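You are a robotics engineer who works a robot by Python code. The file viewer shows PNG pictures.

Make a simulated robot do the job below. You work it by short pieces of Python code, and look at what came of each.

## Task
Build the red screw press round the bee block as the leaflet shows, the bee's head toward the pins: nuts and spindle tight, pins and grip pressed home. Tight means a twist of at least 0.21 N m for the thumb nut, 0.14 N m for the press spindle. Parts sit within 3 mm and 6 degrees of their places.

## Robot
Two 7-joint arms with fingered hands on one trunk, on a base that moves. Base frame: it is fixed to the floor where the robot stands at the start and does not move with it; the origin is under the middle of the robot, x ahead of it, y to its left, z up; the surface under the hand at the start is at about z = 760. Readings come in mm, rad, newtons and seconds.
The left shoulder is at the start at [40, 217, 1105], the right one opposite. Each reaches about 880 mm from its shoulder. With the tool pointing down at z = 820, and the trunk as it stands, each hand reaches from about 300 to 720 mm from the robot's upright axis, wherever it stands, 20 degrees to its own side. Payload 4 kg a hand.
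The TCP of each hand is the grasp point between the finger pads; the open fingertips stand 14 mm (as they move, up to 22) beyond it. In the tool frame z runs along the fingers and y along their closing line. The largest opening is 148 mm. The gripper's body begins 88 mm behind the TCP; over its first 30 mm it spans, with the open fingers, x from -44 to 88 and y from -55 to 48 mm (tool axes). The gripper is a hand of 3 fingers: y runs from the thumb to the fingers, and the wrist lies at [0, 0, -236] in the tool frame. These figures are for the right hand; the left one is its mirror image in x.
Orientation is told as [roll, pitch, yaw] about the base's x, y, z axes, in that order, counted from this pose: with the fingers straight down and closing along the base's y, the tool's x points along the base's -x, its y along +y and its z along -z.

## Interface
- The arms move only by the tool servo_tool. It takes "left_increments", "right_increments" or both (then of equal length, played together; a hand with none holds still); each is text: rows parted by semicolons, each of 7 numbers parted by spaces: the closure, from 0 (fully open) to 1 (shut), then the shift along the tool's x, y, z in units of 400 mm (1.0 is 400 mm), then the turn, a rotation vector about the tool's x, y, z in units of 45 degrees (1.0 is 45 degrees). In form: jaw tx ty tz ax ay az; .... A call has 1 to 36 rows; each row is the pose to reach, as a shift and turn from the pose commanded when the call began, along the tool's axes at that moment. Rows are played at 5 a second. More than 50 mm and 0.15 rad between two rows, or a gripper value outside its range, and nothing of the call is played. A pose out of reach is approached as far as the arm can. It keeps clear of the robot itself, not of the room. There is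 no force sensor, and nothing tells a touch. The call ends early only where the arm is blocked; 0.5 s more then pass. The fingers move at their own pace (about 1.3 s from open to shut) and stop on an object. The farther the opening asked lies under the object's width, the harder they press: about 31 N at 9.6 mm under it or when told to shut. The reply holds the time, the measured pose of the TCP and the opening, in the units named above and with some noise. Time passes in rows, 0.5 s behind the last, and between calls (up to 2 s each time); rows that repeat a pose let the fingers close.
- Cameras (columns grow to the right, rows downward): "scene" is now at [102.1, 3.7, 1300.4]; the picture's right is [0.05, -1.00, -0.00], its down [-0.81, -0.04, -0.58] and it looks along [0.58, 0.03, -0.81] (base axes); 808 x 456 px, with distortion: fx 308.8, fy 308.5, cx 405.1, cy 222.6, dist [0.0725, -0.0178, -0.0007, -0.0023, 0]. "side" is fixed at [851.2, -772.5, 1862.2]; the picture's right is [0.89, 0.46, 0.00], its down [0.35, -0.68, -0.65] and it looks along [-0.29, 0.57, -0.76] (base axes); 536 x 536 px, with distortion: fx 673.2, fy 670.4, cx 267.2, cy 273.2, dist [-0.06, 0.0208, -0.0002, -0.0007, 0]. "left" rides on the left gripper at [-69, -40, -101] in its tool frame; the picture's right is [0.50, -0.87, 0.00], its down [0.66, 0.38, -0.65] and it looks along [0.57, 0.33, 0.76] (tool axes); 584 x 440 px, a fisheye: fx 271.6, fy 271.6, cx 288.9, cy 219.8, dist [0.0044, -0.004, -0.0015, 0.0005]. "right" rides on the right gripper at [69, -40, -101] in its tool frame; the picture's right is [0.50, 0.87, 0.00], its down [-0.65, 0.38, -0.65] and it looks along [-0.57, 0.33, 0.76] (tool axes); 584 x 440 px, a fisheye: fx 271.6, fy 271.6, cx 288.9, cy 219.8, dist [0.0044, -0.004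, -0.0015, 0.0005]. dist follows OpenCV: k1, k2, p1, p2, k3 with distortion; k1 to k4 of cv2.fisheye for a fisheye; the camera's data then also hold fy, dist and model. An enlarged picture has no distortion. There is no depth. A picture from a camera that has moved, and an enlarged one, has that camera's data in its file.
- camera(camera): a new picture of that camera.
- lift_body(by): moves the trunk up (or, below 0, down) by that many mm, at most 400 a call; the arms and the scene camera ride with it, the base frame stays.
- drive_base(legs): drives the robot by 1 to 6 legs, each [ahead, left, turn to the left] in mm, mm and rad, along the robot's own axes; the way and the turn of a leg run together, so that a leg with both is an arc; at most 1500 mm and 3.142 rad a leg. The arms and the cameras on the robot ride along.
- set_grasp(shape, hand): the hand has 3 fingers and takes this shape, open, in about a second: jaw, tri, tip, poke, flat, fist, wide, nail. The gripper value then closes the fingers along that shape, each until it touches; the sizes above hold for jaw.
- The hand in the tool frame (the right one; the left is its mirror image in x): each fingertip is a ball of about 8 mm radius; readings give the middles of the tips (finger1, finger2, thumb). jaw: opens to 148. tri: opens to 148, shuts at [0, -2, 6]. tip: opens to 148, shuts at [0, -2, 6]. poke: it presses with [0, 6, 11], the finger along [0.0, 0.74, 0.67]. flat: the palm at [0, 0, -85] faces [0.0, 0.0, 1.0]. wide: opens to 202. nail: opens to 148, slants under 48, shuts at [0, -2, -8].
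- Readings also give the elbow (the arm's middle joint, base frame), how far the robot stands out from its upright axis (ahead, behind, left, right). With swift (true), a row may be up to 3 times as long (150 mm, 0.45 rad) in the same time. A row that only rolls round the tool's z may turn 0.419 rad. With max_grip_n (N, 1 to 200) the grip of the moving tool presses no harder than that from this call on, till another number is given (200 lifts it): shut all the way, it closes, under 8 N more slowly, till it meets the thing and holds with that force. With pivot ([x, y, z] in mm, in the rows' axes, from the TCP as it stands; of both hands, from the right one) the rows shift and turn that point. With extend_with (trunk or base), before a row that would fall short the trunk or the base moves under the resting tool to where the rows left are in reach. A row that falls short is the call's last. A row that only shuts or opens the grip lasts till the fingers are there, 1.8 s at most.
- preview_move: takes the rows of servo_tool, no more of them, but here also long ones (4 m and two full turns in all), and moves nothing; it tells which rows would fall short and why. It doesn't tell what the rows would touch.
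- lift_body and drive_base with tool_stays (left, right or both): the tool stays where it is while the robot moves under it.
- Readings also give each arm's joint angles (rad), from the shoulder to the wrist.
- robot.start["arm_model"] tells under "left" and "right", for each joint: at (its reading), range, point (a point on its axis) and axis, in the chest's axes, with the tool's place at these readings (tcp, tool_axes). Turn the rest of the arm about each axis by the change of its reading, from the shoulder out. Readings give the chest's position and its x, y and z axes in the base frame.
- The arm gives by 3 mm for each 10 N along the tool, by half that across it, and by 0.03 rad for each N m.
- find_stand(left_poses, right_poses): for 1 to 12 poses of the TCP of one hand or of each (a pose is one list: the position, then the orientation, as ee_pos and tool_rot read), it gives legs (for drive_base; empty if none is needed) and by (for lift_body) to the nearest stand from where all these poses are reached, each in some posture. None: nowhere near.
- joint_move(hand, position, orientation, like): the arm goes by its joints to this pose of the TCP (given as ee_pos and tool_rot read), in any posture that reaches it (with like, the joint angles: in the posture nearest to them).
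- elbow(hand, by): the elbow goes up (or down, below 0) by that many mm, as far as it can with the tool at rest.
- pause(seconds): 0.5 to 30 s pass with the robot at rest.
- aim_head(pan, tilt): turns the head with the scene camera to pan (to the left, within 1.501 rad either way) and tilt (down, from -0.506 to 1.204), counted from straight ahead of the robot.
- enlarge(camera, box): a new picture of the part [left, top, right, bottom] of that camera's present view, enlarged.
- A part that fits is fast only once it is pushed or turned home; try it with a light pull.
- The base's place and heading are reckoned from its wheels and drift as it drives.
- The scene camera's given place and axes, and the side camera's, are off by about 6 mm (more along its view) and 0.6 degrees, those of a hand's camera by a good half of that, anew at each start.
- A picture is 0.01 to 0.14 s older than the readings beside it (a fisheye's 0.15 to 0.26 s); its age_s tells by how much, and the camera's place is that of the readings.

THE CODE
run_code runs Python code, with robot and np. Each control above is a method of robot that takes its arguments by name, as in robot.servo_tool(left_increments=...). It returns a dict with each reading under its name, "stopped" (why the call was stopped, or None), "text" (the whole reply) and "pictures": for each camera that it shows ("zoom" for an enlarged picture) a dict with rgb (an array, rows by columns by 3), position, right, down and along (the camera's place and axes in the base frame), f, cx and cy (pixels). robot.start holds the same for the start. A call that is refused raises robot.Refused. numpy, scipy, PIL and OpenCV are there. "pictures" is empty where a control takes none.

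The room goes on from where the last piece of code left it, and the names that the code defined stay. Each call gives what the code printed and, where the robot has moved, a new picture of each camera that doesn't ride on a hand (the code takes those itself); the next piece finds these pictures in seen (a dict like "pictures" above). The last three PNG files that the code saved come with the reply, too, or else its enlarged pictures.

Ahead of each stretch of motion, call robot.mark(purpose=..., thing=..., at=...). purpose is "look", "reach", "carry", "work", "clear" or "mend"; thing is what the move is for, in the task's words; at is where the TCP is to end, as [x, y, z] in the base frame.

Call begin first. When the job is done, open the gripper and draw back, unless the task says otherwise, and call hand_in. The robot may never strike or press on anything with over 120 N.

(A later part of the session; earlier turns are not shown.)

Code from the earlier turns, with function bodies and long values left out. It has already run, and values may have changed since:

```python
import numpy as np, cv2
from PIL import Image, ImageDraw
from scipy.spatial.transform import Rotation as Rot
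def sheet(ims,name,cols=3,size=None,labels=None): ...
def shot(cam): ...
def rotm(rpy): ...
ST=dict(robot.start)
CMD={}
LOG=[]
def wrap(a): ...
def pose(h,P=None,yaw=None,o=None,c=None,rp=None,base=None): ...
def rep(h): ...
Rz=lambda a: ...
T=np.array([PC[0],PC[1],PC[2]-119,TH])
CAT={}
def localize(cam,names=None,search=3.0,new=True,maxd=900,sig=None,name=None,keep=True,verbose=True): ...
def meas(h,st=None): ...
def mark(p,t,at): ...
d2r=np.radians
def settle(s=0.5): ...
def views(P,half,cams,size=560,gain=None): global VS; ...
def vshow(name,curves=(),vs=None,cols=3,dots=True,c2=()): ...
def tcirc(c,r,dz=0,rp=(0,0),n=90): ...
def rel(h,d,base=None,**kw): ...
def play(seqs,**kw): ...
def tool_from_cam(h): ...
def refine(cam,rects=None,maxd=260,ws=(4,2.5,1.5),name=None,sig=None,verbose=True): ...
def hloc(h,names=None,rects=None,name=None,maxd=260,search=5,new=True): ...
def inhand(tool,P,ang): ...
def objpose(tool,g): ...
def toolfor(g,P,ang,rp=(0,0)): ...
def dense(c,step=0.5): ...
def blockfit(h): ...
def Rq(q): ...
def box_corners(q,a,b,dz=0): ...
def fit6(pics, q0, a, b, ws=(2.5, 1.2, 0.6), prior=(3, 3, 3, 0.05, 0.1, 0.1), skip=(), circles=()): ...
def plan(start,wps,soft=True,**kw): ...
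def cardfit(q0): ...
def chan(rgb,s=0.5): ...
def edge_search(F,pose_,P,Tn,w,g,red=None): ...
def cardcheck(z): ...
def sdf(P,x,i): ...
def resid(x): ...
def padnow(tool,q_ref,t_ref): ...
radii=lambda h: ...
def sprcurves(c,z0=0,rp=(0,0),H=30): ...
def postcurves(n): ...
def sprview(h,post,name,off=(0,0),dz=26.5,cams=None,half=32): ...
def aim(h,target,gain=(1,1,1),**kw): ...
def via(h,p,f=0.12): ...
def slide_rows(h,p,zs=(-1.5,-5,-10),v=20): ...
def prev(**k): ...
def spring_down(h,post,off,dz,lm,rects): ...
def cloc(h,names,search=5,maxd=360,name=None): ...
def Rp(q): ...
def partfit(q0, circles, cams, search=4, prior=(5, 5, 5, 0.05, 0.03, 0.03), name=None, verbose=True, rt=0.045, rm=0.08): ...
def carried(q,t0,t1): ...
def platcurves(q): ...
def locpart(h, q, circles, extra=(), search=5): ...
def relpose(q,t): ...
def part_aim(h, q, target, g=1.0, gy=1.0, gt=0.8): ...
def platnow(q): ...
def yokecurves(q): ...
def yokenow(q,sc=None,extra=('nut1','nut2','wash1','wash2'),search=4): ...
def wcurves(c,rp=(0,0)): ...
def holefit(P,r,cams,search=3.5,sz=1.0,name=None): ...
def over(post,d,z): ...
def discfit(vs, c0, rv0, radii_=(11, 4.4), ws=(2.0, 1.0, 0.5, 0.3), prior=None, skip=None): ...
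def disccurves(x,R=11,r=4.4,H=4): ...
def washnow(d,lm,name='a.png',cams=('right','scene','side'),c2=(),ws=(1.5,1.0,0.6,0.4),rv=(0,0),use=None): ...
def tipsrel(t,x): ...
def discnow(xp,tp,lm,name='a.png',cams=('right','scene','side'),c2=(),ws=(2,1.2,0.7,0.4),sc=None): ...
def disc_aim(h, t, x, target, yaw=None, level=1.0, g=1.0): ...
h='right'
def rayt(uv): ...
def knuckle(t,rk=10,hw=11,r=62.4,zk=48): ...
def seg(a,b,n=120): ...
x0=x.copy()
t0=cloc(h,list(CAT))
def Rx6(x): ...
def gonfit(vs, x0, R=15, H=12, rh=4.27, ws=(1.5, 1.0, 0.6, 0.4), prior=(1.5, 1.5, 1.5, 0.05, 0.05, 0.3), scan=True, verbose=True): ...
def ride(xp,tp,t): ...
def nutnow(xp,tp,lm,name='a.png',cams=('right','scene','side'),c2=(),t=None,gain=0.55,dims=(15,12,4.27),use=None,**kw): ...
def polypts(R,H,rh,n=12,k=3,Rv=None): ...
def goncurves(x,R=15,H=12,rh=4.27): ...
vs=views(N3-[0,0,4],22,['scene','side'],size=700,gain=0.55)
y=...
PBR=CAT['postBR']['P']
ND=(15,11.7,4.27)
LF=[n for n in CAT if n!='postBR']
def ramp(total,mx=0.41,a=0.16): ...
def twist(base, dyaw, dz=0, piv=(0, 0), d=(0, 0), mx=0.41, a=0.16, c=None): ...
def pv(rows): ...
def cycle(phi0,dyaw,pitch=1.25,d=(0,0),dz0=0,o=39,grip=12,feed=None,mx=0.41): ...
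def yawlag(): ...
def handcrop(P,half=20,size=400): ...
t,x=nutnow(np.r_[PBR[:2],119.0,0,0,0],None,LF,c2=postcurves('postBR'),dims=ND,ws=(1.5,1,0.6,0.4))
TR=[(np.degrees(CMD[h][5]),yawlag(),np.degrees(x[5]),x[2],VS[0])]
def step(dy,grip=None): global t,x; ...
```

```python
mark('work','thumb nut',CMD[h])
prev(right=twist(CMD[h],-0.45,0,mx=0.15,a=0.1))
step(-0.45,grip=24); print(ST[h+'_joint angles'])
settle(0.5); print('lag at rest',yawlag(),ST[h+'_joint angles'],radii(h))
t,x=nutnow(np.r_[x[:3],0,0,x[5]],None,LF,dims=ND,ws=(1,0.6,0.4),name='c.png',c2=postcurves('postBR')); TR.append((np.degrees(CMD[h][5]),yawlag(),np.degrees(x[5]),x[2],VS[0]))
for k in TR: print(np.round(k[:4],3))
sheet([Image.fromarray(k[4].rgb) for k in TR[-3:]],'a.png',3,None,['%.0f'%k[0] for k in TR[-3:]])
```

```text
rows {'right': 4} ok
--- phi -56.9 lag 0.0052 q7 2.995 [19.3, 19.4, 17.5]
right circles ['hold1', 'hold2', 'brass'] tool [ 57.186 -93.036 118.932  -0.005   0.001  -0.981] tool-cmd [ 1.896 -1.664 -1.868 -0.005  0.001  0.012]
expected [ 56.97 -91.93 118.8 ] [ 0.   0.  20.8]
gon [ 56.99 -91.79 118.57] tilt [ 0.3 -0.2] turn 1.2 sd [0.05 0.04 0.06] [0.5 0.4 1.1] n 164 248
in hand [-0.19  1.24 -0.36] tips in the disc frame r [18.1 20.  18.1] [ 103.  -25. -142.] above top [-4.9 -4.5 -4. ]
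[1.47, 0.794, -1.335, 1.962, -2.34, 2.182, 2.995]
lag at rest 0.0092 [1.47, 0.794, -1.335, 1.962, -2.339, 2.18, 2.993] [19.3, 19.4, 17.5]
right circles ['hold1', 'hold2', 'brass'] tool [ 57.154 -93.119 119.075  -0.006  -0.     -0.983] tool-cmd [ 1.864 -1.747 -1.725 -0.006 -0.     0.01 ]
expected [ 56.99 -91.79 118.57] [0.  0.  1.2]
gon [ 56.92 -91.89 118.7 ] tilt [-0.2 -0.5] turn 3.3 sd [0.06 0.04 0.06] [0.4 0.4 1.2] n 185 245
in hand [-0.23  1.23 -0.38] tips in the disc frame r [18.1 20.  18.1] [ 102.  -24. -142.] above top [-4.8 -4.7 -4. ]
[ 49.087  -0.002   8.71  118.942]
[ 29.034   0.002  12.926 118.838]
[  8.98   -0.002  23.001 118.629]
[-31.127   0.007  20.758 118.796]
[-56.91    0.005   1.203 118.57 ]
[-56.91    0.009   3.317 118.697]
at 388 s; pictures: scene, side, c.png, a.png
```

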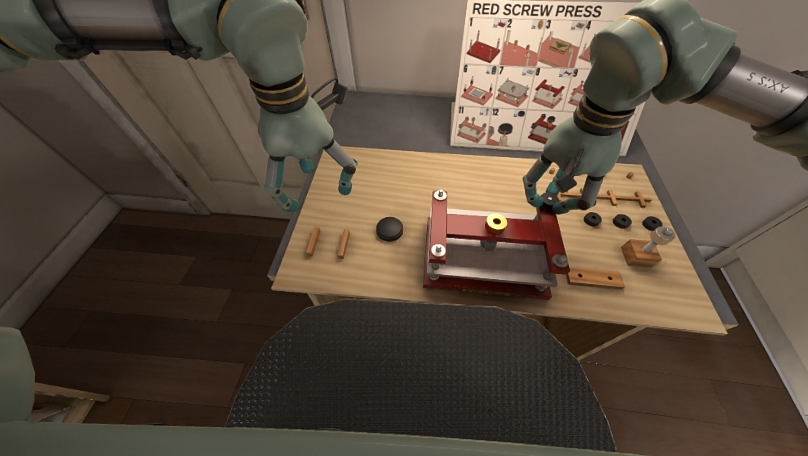

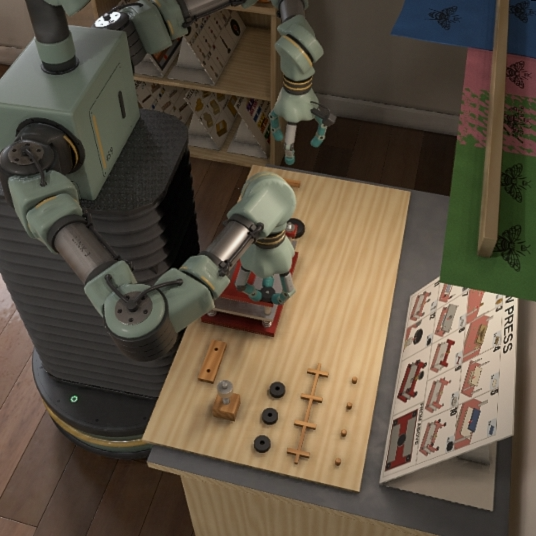

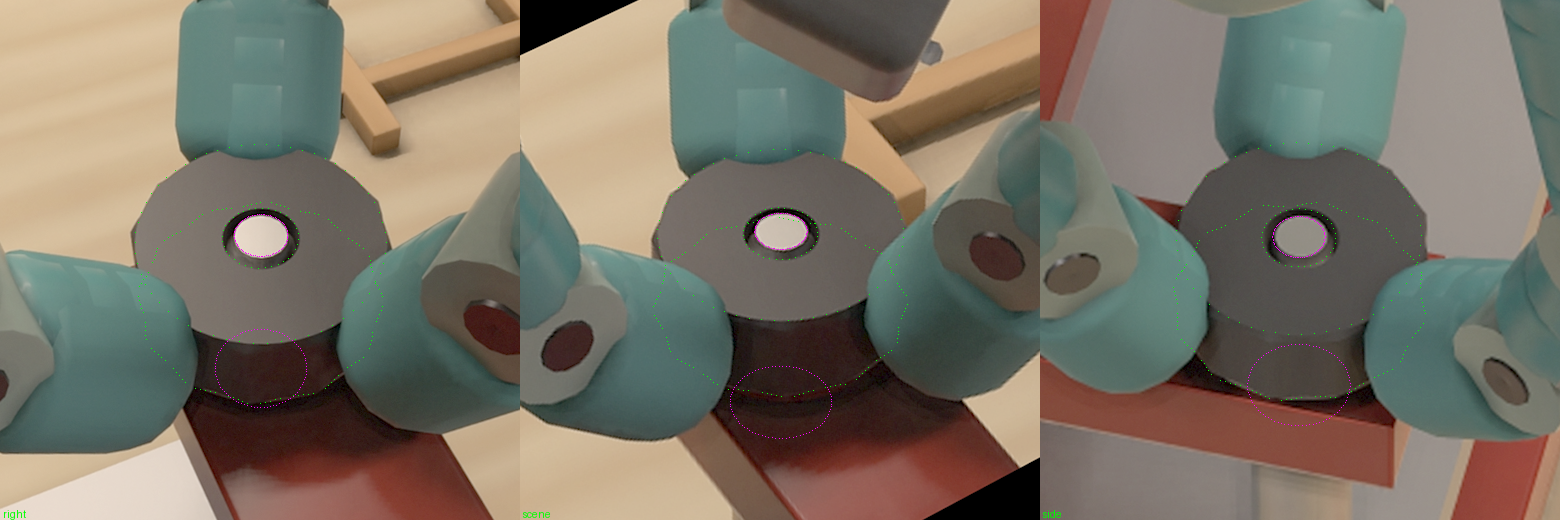

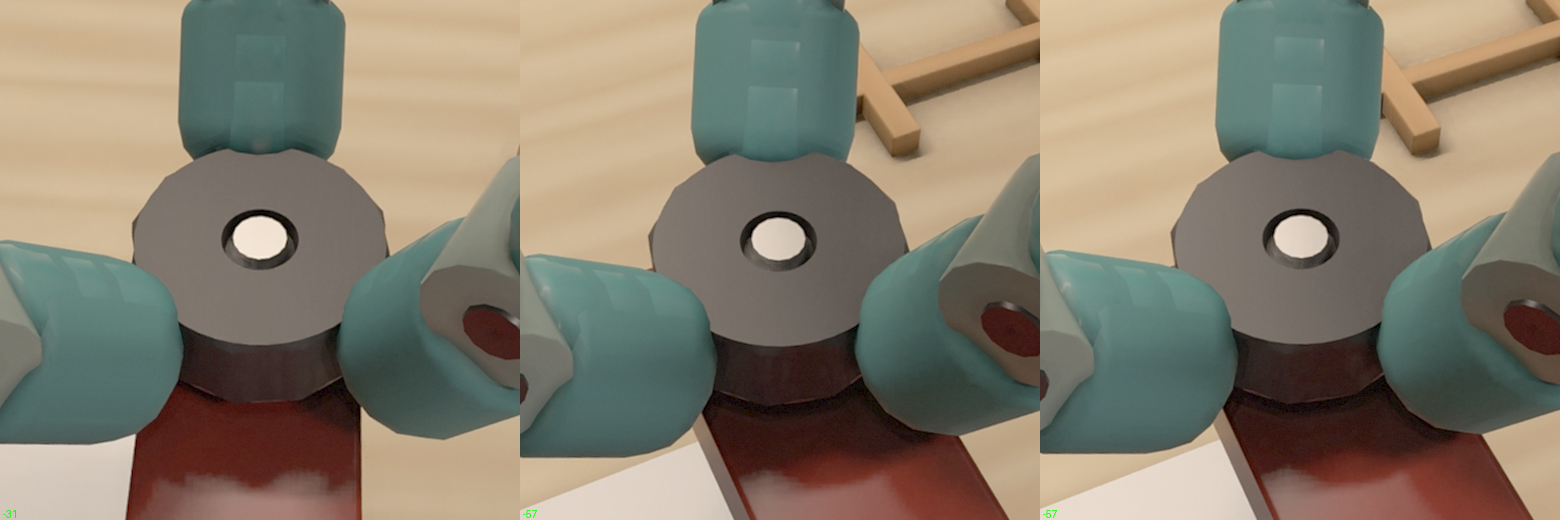

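```python
print([k for k in LOG[-1] if 'chest' in k])
def fkR(l,h):
    M=robot.start['arm_model'][h]; R=np.eye(3)
    for q,q0,ax in zip(l[h+'_joint angles'],M['at'],M['axis']): R=R@Rot.from_rotvec(np.array(ax)/np.linalg.norm(ax)*(q-q0)).as_matrix()
    ck=[k for k in l if 'chest' in k and k!='chest position']
    C=np.array([l[k] for k in ck]).reshape(3,3).T
    return C@R@np.array(M['tool_axes']).T
def fklag(l,h,c):
    R=Rz(-T[3])@fkR(l,h); return Rot.from_matrix(R@rotm(c[3:6]).T).as_rotvec()
c=None
for l in LOG[-22:]:
    c=l['cmd'][h] if 'cmd' in l else c
    if c is None: continue
    print(l['clock'],'phi %.0f'%np.degrees(c[5]),'closure %.2f'%c[6],'fk',fklag(l,h,c).round(4),'read %.4f'%wrap(l[h+'_tool_rot'][2]-T[3]-c[5]),np.array(l[h+'_fingertips']).round(1).tolist() if c[6]>0.9 else '')
```

```text
['chest position', 'chest axes']
333.7 phi 240 closure 0.69 fk [-0.0014 -0.0038  0.0014] read 0.0033 
335.2 phi 240 closure 0.69 fk [-0.0025 -0.0044  0.0023] read 0.0033 
336.8 phi 240 closure 1.00 fk [-0.0016 -0.0042  0.0035] read 0.0033 [[17.6, 9.6, 4.7], [-17.2, 11.2, 4.9], [0.3, -18.5, 5.1]]
338.2 phi 240 closure 1.00 fk [-0.0021 -0.0038  0.0054] read 0.0033 [[17.2, 9.2, 4.9], [-18.2, 10.1, 5.2], [0.3, -18.5, 5.1]]
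340.7 phi 286 closure 1.00 fk [ 0.0065 -0.0018 -0.0019] read -0.0015 [[16.8, 10.2, 4.8], [-18.2, 9.9, 5.8], [1.1, -17.1, 5.2]]
341.7 phi 290 closure 1.00 fk [-0.0003  0.0002 -0.0039] read -0.0044 [[16.8, 10.2, 4.8], [-18.5, 10.2, 4.9], [1.1, -17.1, 5.2]]
343.2 phi 290 closure 1.00 fk [-0.0014  0.0024 -0.0054] read -0.0044 [[16.8, 10.2, 4.8], [-17.7, 9.0, 6.4], [1.1, -17.1, 5.2]]
344.2 phi 290 closure 1.00 fk [-0.0004 -0.0035  0.0007] read -0.0014 [[16.8, 10.2, 4.8], [-17.7, 9.0, 6.4], [1.1, -17.1, 5.2]]
347.8 phi -32 closure 1.00 fk [ 0.0012 -0.0006 -0.0024] read -0.0025 [[16.8, 10.2, 4.8], [-17.0, 9.3, 4.9], [1.1, -17.1, 5.2]]
352.1 phi 266 closure 0.74 fk [-0.     -0.0004  0.0023] read 0.0015 
356.0 phi -20 closure 1.00 fk [ 0.0024 -0.0035 -0.0033] read -0.0027 [[14.5, 9.0, 5.1], [-17.3, 11.7, 5.5], [0.5, -19.5, 5.8]]
360.3 phi 270 closure 0.74 fk [-0.0021 -0.005  -0.0015] read -0.0013 
364.4 phi -28 closure 1.00 fk [-0.0021 -0.0059 -0.0018] read -0.0025 [[16.8, 8.6, 5.2], [-18.3, 10.1, 5.2], [0.1, -20.6, 6.3]]
368.9 phi 270 closure 0.74 fk [ 0.0017 -0.0026  0.002 ] read -0.0003 
373.5 phi -28 closure 1.00 fk [-0.0006 -0.001  -0.0031] read -0.0015 [[16.6, 9.6, 6.6], [-16.6, 10.1, 4.7], [0.0, -19.3, 5.5]]
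378.3 phi 284 closure 0.74 fk [-0.0015 -0.0049  0.0012] read 0.0024 
382.0 phi 49 closure 1.00 fk [-0.0023 -0.0031 -0.0022] read -0.0018 [[16.9, 9.5, 5.9], [-18.0, 9.8, 5.9], [-0.9, -18.4, 4.7]]
383.2 phi 29 closure 1.00 fk [0.     0.0024 0.0032] read 0.0022 [[16.9, 9.5, 5.9], [-18.0, 9.8, 5.9], [-0.9, -18.4, 4.7]]
384.5 phi 9 closure 1.00 fk [ 0.0004 -0.003  -0.0038] read -0.0018 [[17.2, 8.8, 5.3], [-18.0, 9.8, 5.9], [-0.9, -18.4, 4.7]]
386.1 phi -31 closure 1.00 fk [0.0022 0.0003 0.0101] read 0.0072 [[17.7, 8.3, 6.4], [-17.4, 10.9, 5.4], [-0.9, -18.4, 4.7]]
387.5 phi -57 closure 1.00 fk [-0.0029  0.0009  0.0084] read 0.0052 [[18.0, 7.1, 5.2], [-15.9, 11.1, 4.8], [-0.3, -17.5, 4.6]]
388.0 phi -57 closure 1.00 fk [-0.0018  0.0001  0.0115] read 0.0092 [[18.0, 7.1, 5.2], [-15.9, 11.1, 4.8], [-0.3, -17.5, 4.6]]
at 388 s; pictures: none, as the robot has not moved
```

```python
def tang():
    f=np.array(ST[h+'_fingertips']); a=np.radians([30,150,270]) if h=='right' else np.radians([150,30,270])
    return (-f[:,0]*np.sin(a)+f[:,1]*np.cos(a)).round(1)
def lag2(): return round(float(fklag(LOG[-1],h,CMD[h])[2]),4),yawlag()
mark('work','thumb nut',CMD[h])
cycle(d2r(5),-0.6,d=(-0.3,0.3),dz0=0.5,grip=24,feed=0,mx=0.15); print('lag',lag2(),'fingers aside',tang())
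t,x=nutnow(np.r_[x[:3],0,0,x[5]],None,LF,dims=ND,ws=(1,0.6,0.4),name='a.png',c2=postcurves('postBR'))
```

```text
right t392.6 uvz [ 57.82 -91.97 119.77] err [ 2.83 -0.9  -1.52] [0.002  0.002  0.0076] open 22.9 q [1.52, 0.801, -1.403, 1.963, -2.276, 2.107, 2.559] chest z 1098.8
[18.8, 19.7, 19.6]
lag (0.0089, 0.0076) fingers aside [-5.  -8.  -0.7]
right circles ['nut2', 'nut3', 'nut4', 'hold1', 'hold2', 'brass'] tool [ 58.143 -92.123 119.599   0.      0.003  -0.5  ] tool-cmd [ 3.153 -1.051 -1.701  0.     0.003  0.013]
expected [ 56.92 -91.89 118.7 ] [0.  0.  3.3]
gon [ 56.91 -91.99 118.69] tilt [ 0.2 -0.6] turn 24.9 sd [0.06 0.04 0.07] [0.4 0.3 1.1] n 175 254
in hand [-1.24  0.13 -0.91] tips in the disc frame r [17.8 20.7 19.2] [ 135.   23. -113.] above top [-3.2 -4.3 -3.6]
at 393 s; pictures: scene, side, a.png
```

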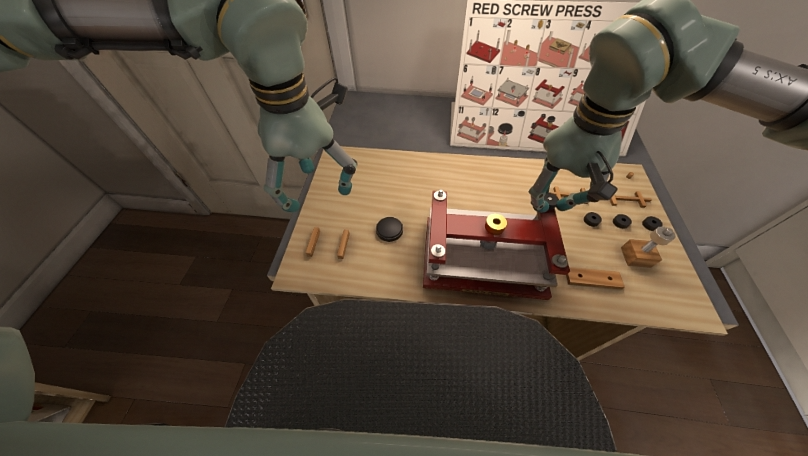

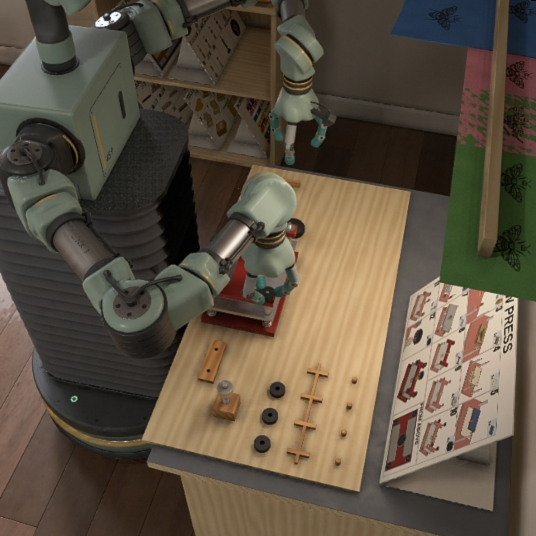

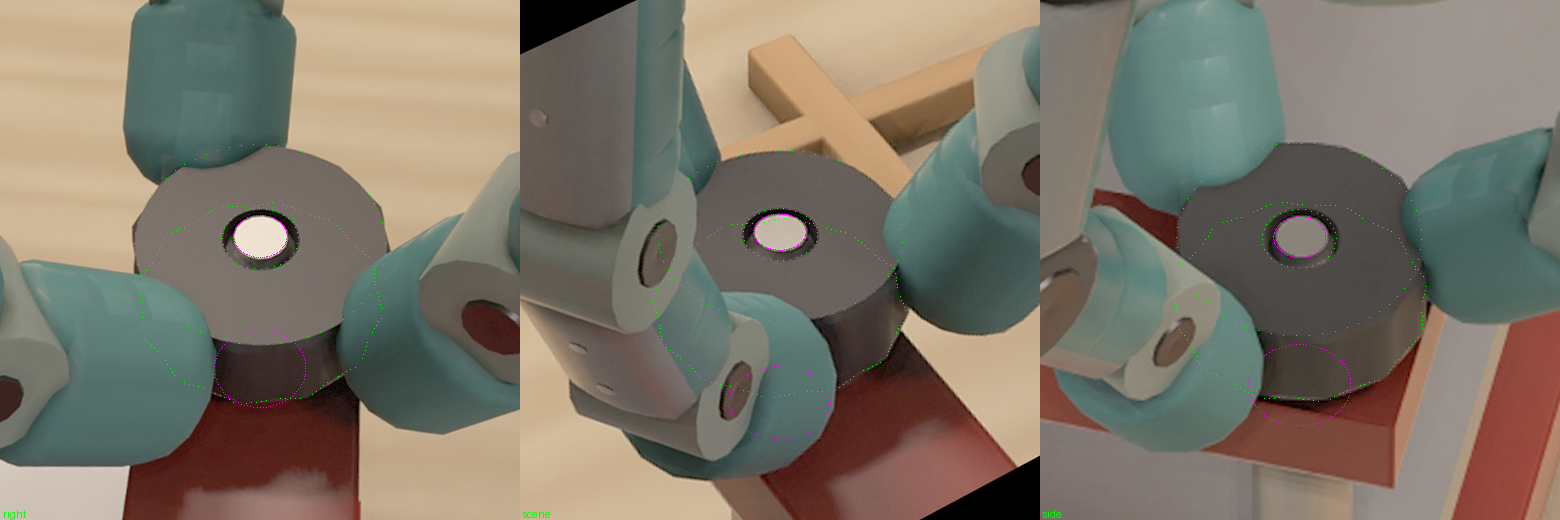

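```python
def tonut(name,phi,vias=(),hz=36):
    N=CAT[name]['P']; po=pose(h,o=46); up=rel(h,[0,0,27],base=po); up[5]+=0.5
    pa=pose(h,[N[0]-3,N[1]+8,135],d2r(phi)-0.7,o=46,rp=(0,0)); pb=pose(h,[N[0],N[1],hz],d2r(phi),o=46,rp=(0,0))
    wps=[up]; pts=[up[:3]]+[np.array(v,float) for v in vias]+[pa[:3]]; s=np.r_[0,np.cumsum(np.linalg.norm(np.diff(pts,axis=0),axis=1))]
    for v,k in zip(vias,s[1:-1]/s[-1]): q=up+(pa-up)*k; q[:3]=v; wps.append(q)
    rows=plan(po,wps+[pa,pb],v=42,w=0.38,rnd=22); prev(right=[po]+rows)
    mark('clear','thumb nut',up); play({h:[po]})
    mark('reach','thumb nut',pb); play({h:rows}); rep(h)
tonut('nut2',240)
localize('scene',list(CAT)); t=cloc(h,list(CAT))
N=CAT['nut2']['P']; views(N,50,['right','scene','side'],size=520,gain=0.7); vshow('a.png',[tcirc(N,15),tcirc(N,4.27)])
vs=views(PBR-[0,0,6],25,['scene','side'],size=500,gain=0.55); y=gonfit(vs,np.r_[PBR[:2],118.7,0,0,0],*ND,ws=(1,0.6,0.4)); vshow('b.png',goncurves(y,*ND))
```

```text
rows {'right': 18} ok
Traceback (most recent call last):
  File "code228", line 9, in <module>
    tonut('nut2',240)
    ~~~~~^^^^^^^^^^^^
  File "code228", line 8, in tonut
    mark('reach','thumb nut',pb); play({h:rows}); rep(h)
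                                  ~~~~^^^^^^^^^^
  File "code41", line 6, in play
    r=_play(seqs,**kw); LOG[-1]['cmd']={k:v.copy() for k,v in CMD.items()}; return r
Refused: row 2 steps farther than a row can; nothing moved
at 394 s; pictures: scene, side
```

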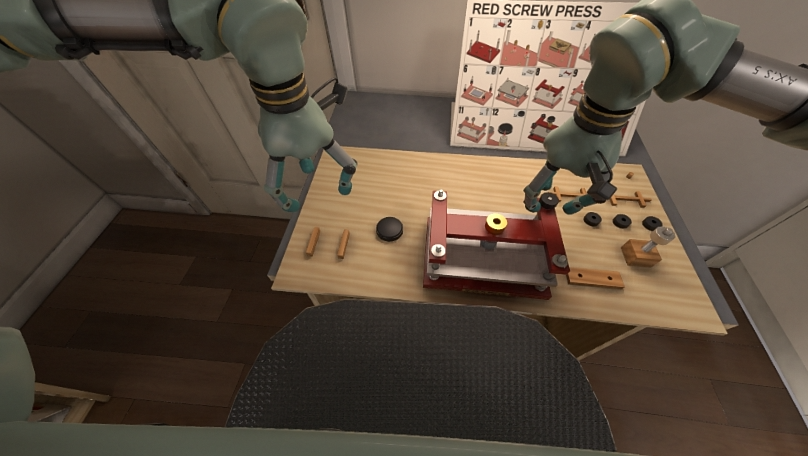

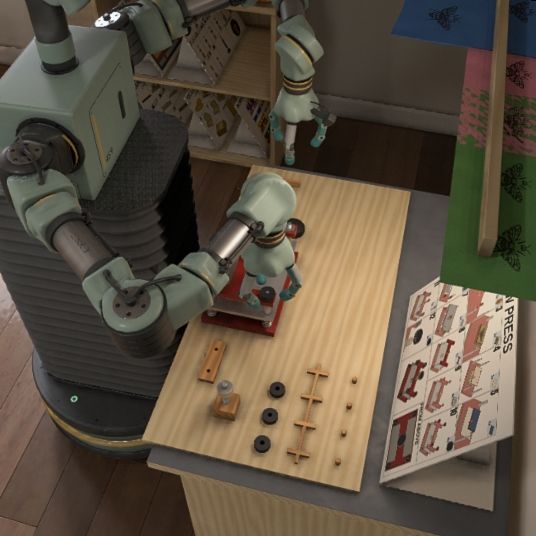

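```python
def tonut(name,phi,vias=(),hz=36,w=0.28):
    N=CAT[name]['P']; po=pose(h,o=46); up=rel(h,[0,0,30],base=po); up[5]+=0.15
    pa=pose(h,[N[0]-3,N[1]+8,138],d2r(phi)-0.4,o=46,rp=(0,0)); pb=pose(h,[N[0],N[1],hz],d2r(phi),o=46,rp=(0,0))
    wps=[up]; pts=[up[:3]]+[np.array(v,float) for v in vias]+[pa[:3]]; s=np.r_[0,np.cumsum(np.linalg.norm(np.diff(pts,axis=0),axis=1))]
    for v,k in zip(vias,s[1:-1]/s[-1]): q=up+(pa-up)*k; q[:3]=v; wps.append(q)
    rows=plan(po,wps+[pa,pb],v=42,w=w,rnd=22); prev(right=[po]+rows)
    if CMD[h][6]>0.9: mark('clear','thumb nut',up); play({h:[po]})
    mark('reach','thumb nut',pb); play({h:rows},swift=True); rep(h)
tonut('nut2',120)
localize('scene',list(CAT)); t=cloc(h,list(CAT))
N=CAT['nut2']['P']; views(N,50,['right','scene','side'],size=520,gain=0.7); vshow('a.png',[tcirc(N,15),tcirc(N,4.27)])
vs=views(PBR-[0,0,6],25,['scene','side'],size=500,gain=0.55); y=gonfit(vs,np.r_[PBR[:2],118.7,0,0,0],*ND,ws=(1,0.6,0.4)); vshow('b.png',goncurves(y,*ND))
```

```text
rows {'right': 16} ok
right t397.0 uvz [ 112.45 -226.17   35.17] err [ 2.47 -0.23 -0.83] [ 0.005  -0.005  -0.0015] open 46.9 q [1.613, 0.969, -1.813, 1.642, -2.047, 1.628, -0.295] chest z 1098.8
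loc scene 8 shift [-0.23 -0.41 -0.17] [ 0.0001 -0.0002  0.0003] res 0.06 
right circles ['nut2', 'nut3', 'nut4', 'hold1', 'hold2'] tool [ 110.064 -226.357   37.147    0.006   -0.005    2.09 ] tool-cmd [ 0.078 -0.416  1.147  0.006 -0.005 -0.005]
gon [ 56.59 -91.81 119.33] tilt [-0.3 -0.2] turn 22.6 sd [0.1  0.06 0.1 ] [0.4 0.3 1.4] n 118 142
at 397 s; pictures: scene, side, a.png, b.png
```

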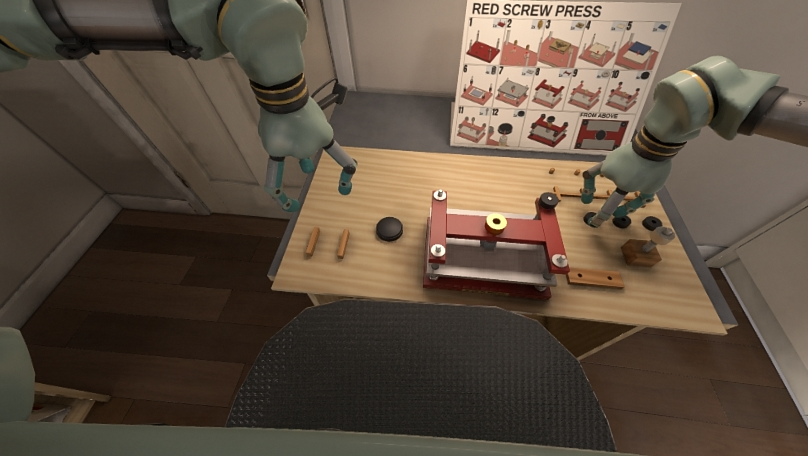

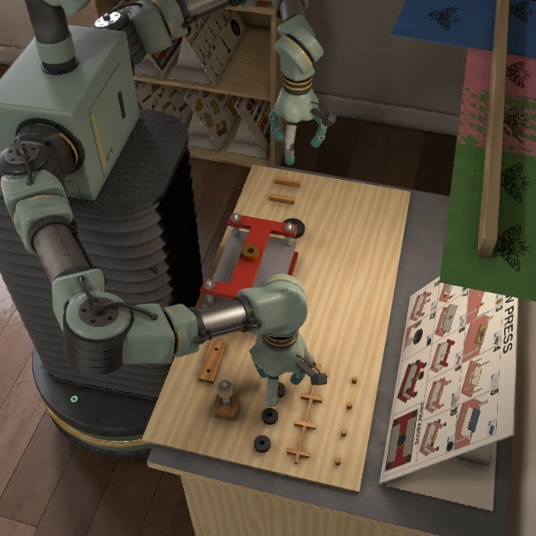

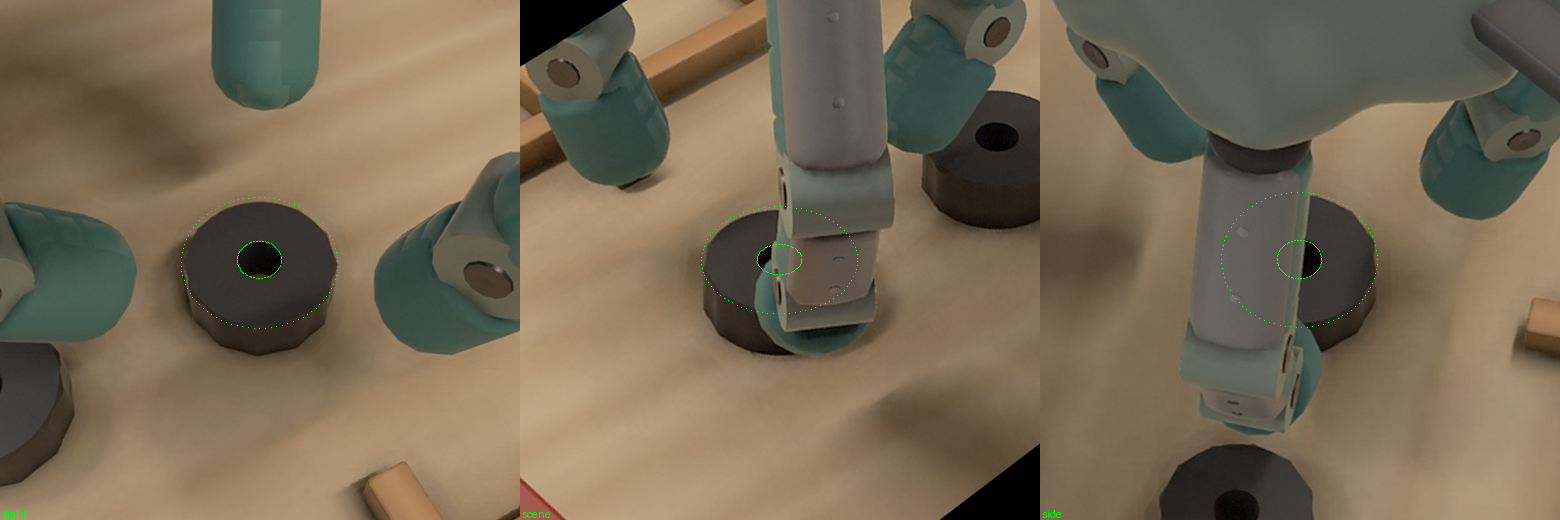

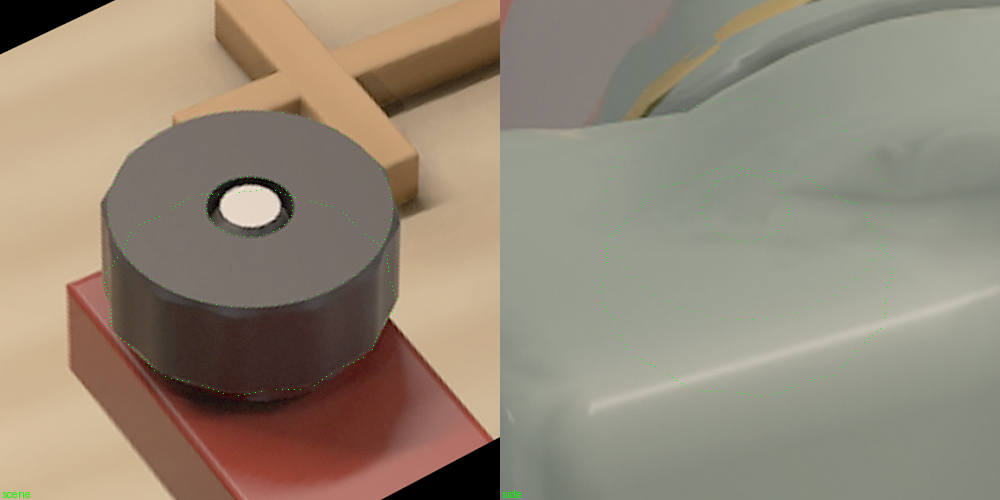

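```python
def picknut(name):
    global t0,x0
    N=CAT[name]['P'].copy(); p=aim(h,[N[0],N[1],14.0]); pc=pose(h,c=1,base=p)
    rows=plan(CMD[h],[via(h,p,0.3),p],v=10,acc=0.4,rnd=4)+[pc]; prev(right=rows)
    mark('reach','thumb nut',p); play({h:rows},max_grip_n=12); rep(h); print(radii(h))
    assert 22<ST[h+'_grip_width']<32
    t0=cloc(h,list(CAT)); x0=np.r_[N,0,0,0]; print('nut from TCP',(N-t0[:3]).round(2)); CAT.pop(name)
def carrynut(post,phi,vias=(),w=0.26):
    global t,x,LF
    P=CAT[post]['P']; pA=disc_aim(h,t0,x0[:5],[P[0],P[1],136.5],yaw=d2r(phi),level=0.0)
    s0=CMD[h].copy(); pts=[s0[:3],s0[:3]+[0,0,40],np.r_[s0[:2]+[-4,10],150]]+[np.array(v,float) for v in vias]+[np.r_[pA[:2],149],pA[:3]]
    s=np.r_[0,np.cumsum(np.linalg.norm(np.diff(pts,axis=0),axis=1))]; k=np.clip((s-s[1])/(s[-2]-s[1]),0,1); wps=[]
    for p_,k_ in zip(pts[1:],k[1:]): q=s0+(pA-s0)*k_; q[:3]=p_; wps.append(q)
    rows=plan(s0,wps,v=40,w=w,acc=0.3,rnd=25); prev(right=rows)
    mark('carry','thumb nut',pA); play({h:rows},swift=True); rep(h); print(radii(h))
    LF=[n for n in CAT if n!=post]
    t,x=nutnow(x0,t0,LF,c2=postcurves(post),dims=ND)
picknut('nut2')
```

```text
rows {'right': 7} ok
right t399.4 uvz [ 112.11 -225.89   13.87] err [ 2.2  -0.36  1.02] [ 0.003  -0.005  -0.0015] open 24.7 q [1.56, 0.96, -1.81, 1.628, -2.056, 1.58, -0.272] chest z 1098.8
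[20.8, 22.0, 20.4]
right circles ['nut2', 'nut4', 'hold1', 'hold2'] tool [ 110.546 -225.375   14.205    0.002   -0.003    2.095] tool-cmd [ 0.637  0.151  1.352  0.002 -0.003  0.001]
nut from TCP [-0.56 -0.57 -2.19]
at 399 s; pictures: scene, side, 4614_zoom.png, 4615_zoom.png, 4616_zoom.png
```

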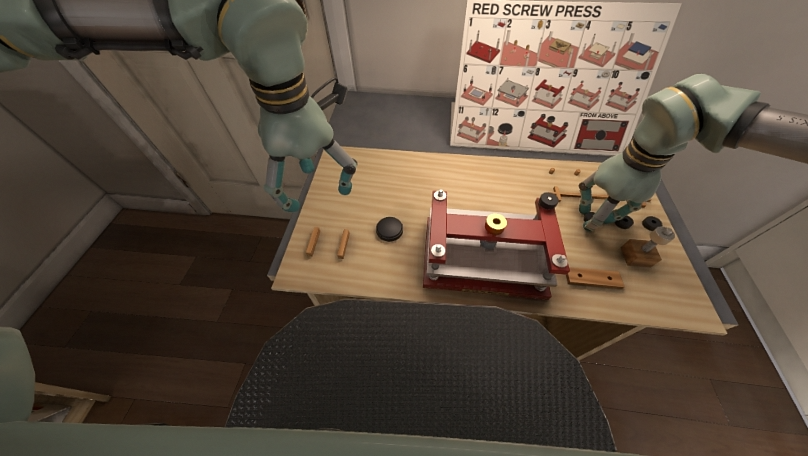

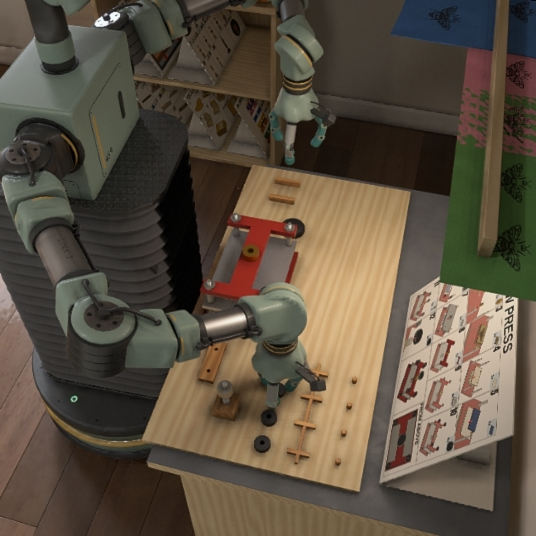

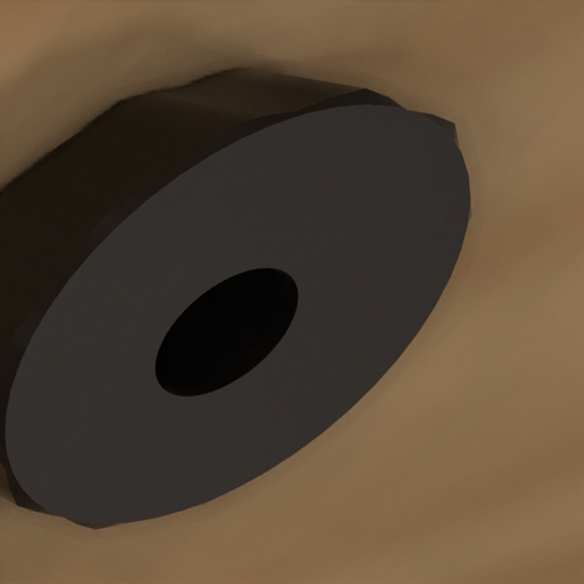

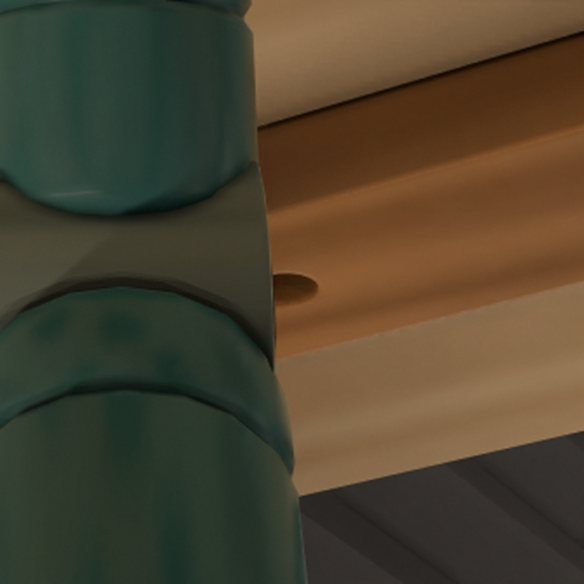

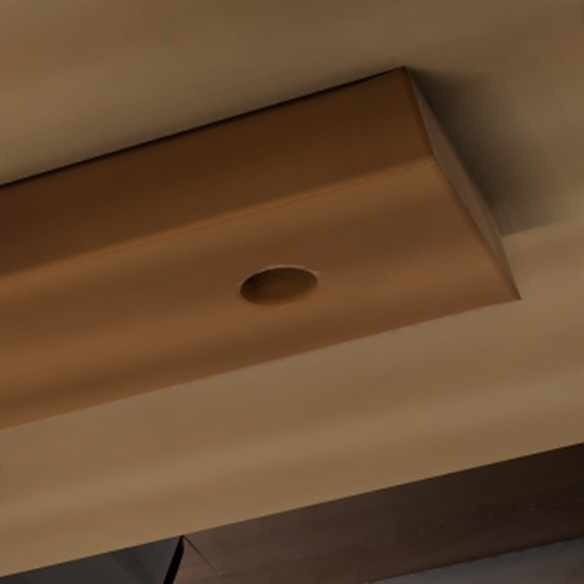

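```python
for post,ph0,ph1 in (('postFL',326,-4),('postBL',312,-18),('postFR',310,-20)):
    P=CAT[post]['P']; a=pose(h,[110,-220,150]); b=pose(h,[P[0],P[1],150],d2r(ph0)); c_=pose(h,[P[0],P[1],122],d2r(ph0))
    rows=[a]+[a+(b-a)*k for k in np.linspace(0.1,1,10)]+[c_]+twist(c_,d2r(ph1-ph0))
    print(post,len(rows),pv(rows)['text'].split('\n')[0][:400])
```

```text
postFL 28 every row is in reach
postBL 28 every row is in reach
postFR 28 every row is in reach
at 399 s; pictures: scene, side
```

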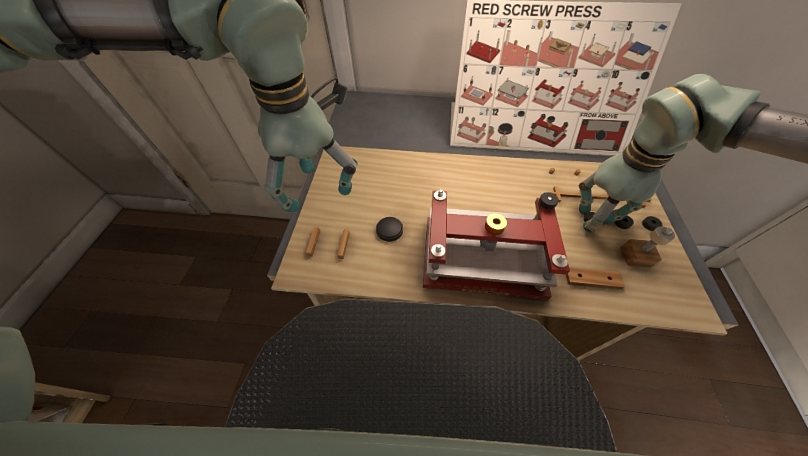

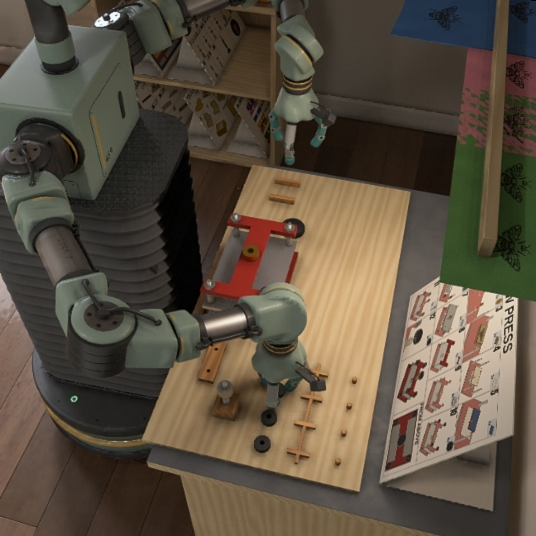

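```python
carrynut('postFL',310)
```

```text
rows {'right': 19} ok
right t404.2 uvz [-56.07  90.92 135.67] err [ 2.03 -0.28 -1.66] [-0.001   0.     -0.0004] open 25.4 q [1.909, 0.309, -1.787, 2.173, -1.82, 1.553, -2.45] chest z 1097.8
[20.7, 20.1, 19.1]
right circles ['postBL', 'postFR', 'brass'] tool [-56.82   92.142 135.718   0.001  -0.001   5.411] tool-cmd [ 1.281  0.946 -1.616  0.001 -0.001  0.001]
expected [-56.37  92.8  133.53] [ 0.   0.1 10. ]
gon [-55.88  92.21 134.54] tilt [ 0.5 -1. ] turn 12.3 sd [0.07 0.05 0.09] [0.7 0.5 1.5] n 112 159
in hand [ 0.94  0.07 -1.17] tips in the disc frame r [20.8 19.1 20. ] [ 105.  -17. -143.] above top [-3.6 -3.8 -3.3]
at 404 s; pictures: scene, side, a.png
```

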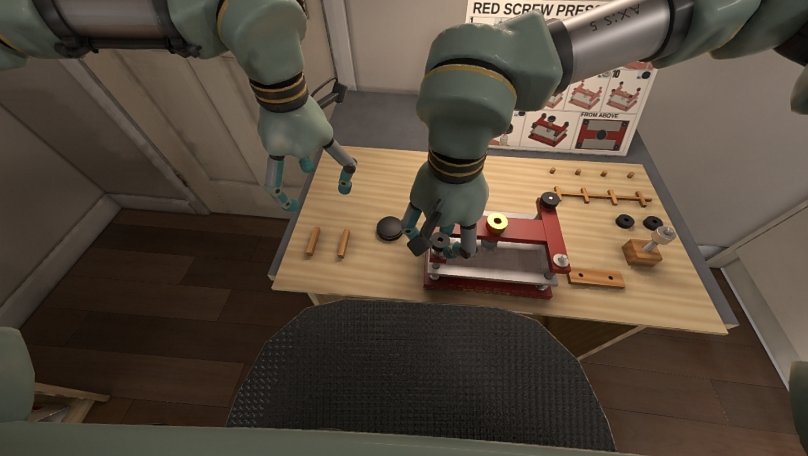

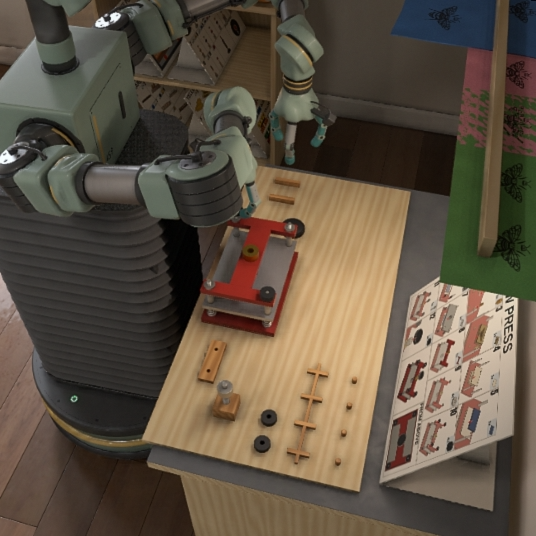

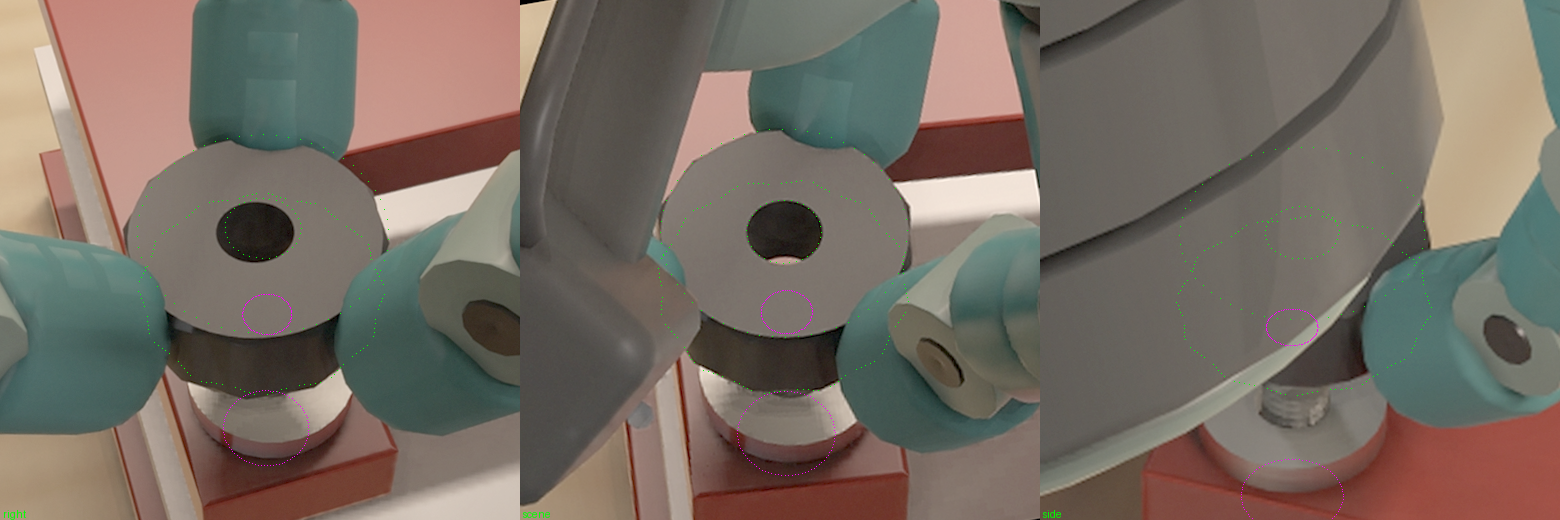

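```python
settle(0.5)
t,x=nutnow(x0,t0,LF,c2=postcurves('postFL'),dims=ND,prior=(1.0,1.0,0.3,0.03,0.03,0.3))
```

```text
right circles ['postBL', 'postFR', 'brass'] tool [-56.537  90.749 135.519   0.001  -0.002   5.411] tool-cmd [ 1.564 -0.448 -1.816  0.001 -0.002  0.   ]
expected [-56.09  91.4  133.33] [ 0.   0.1 10. ]
gon [-55.48  91.93 133.86] tilt [-0.  -0.7] turn 10.1 sd [0.06 0.04 0.08] [0.6 0.4 1.2] n 153 207
in hand [ 1.06  1.18 -1.66] tips in the disc frame r [19.8 19.4 20.7] [ 106.  -20. -141.] above top [-3.  -3.2 -3. ]
at 405 s; pictures: scene, side, a.png
```

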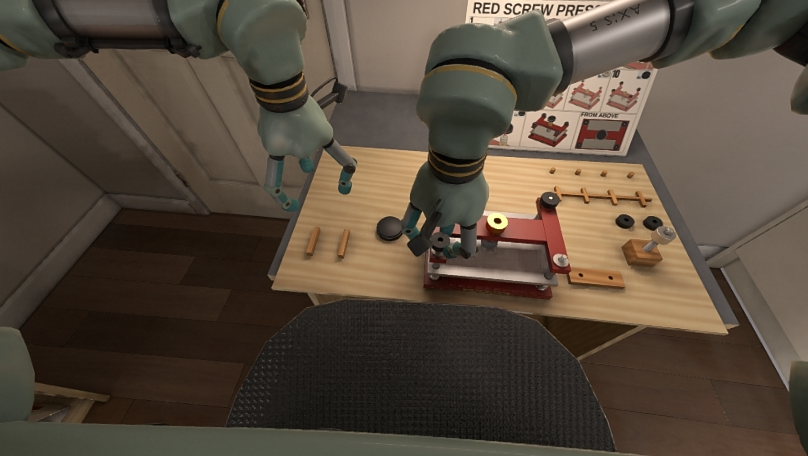

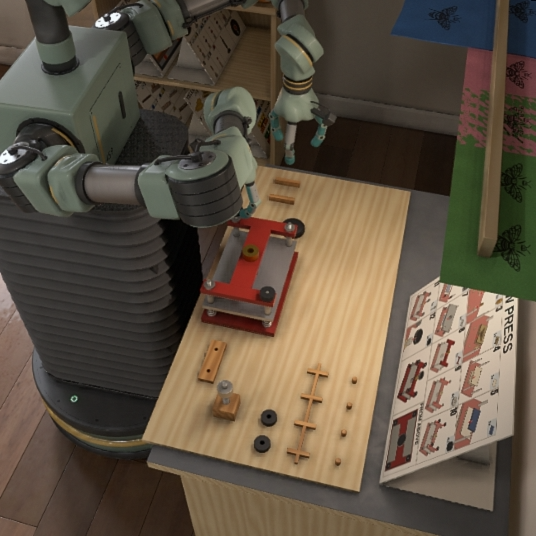

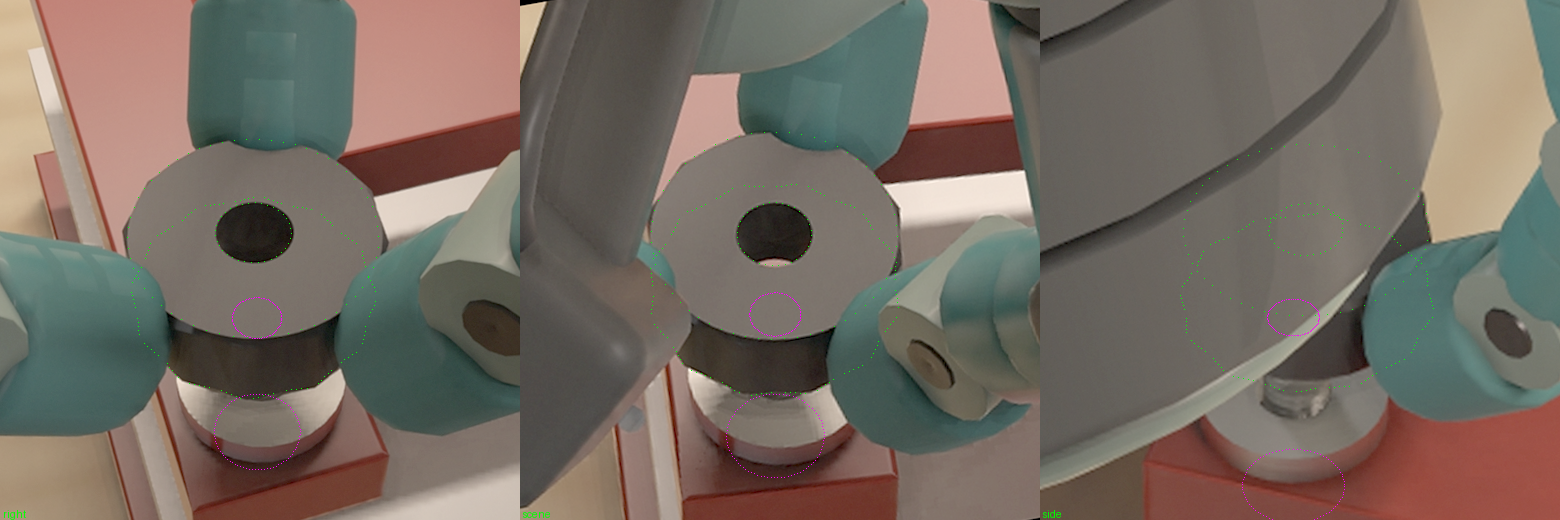

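```python
def seatnut(post,dyaw=0,d=None,ztop=123.1,**kw):
    global t,x
    P=CAT[post]['P']; d=np.r_[P[:2]-x[:2],0] if d is None else np.r_[d,0.]; D=x[2]-ztop; gap=max(x[2]-131.6,0.3); off=np.r_[x[:2]-t[:2],0]
    zs=[gap*0.25,gap*0.7]+list(np.linspace(gap+0.8,D,5)); ks=[0.85,1,1,1,1,1,1]; rows=[]
    for i,(z,k) in enumerate(zip(zs,ks)):
        a=dyaw*min(1,(i+1)/5); p=rel(h,d*k+[0,0,-z]+off-Rz(a)@off); p[5]+=a; rows.append(p)
    rows.append(rows[-1].copy()); prev(right=rows)
    mark('carry','thumb nut',rows[-1]); play({h:rows}); rep(h); print(radii(h))
    t,x=nutnow(x,t,LF,c2=postcurves(post),dims=ND,ws=(2.5,1.5,1,0.6,0.4),**kw)
seatnut('postFL',d2r(12),d=(-1.35,0.1),prior=(1,1,1,0.03,0.03,0.3))
```

```text
rows {'right': 8} ok
right t406.4 uvz [-57.06  90.64 125.77] err [ 2.12 -0.46 -0.8 ] [-0.007   0.001   0.0011] open 25.4 q [1.906, 0.302, -1.817, 2.173, -1.824, 1.524, -2.646] chest z 1097.8
[20.2, 21.2, 19.1]
right circles ['postBL', 'postFR'] tool [-56.819  90.399 127.283  -0.007  -0.002   5.619] tool-cmd [ 2.364 -0.703  0.705 -0.007 -0.002 -0.001]
expected [-56.03  91.76 125.61] [-0.2 -0.4 22. ]
gon [-56.34  91.74 126.32] tilt [-0.5 -0.6] turn 20.6 sd [0.09 0.05 0.12] [0.6 0.4 1.3] n 118 164
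in hand [ 0.48  1.35 -0.96] tips in the disc frame r [19.2 20.9 20.5] [ 114.  -11. -128.] above top [-3.8 -3.9 -3.7]
at 406 s; pictures: scene, side, a.png
```

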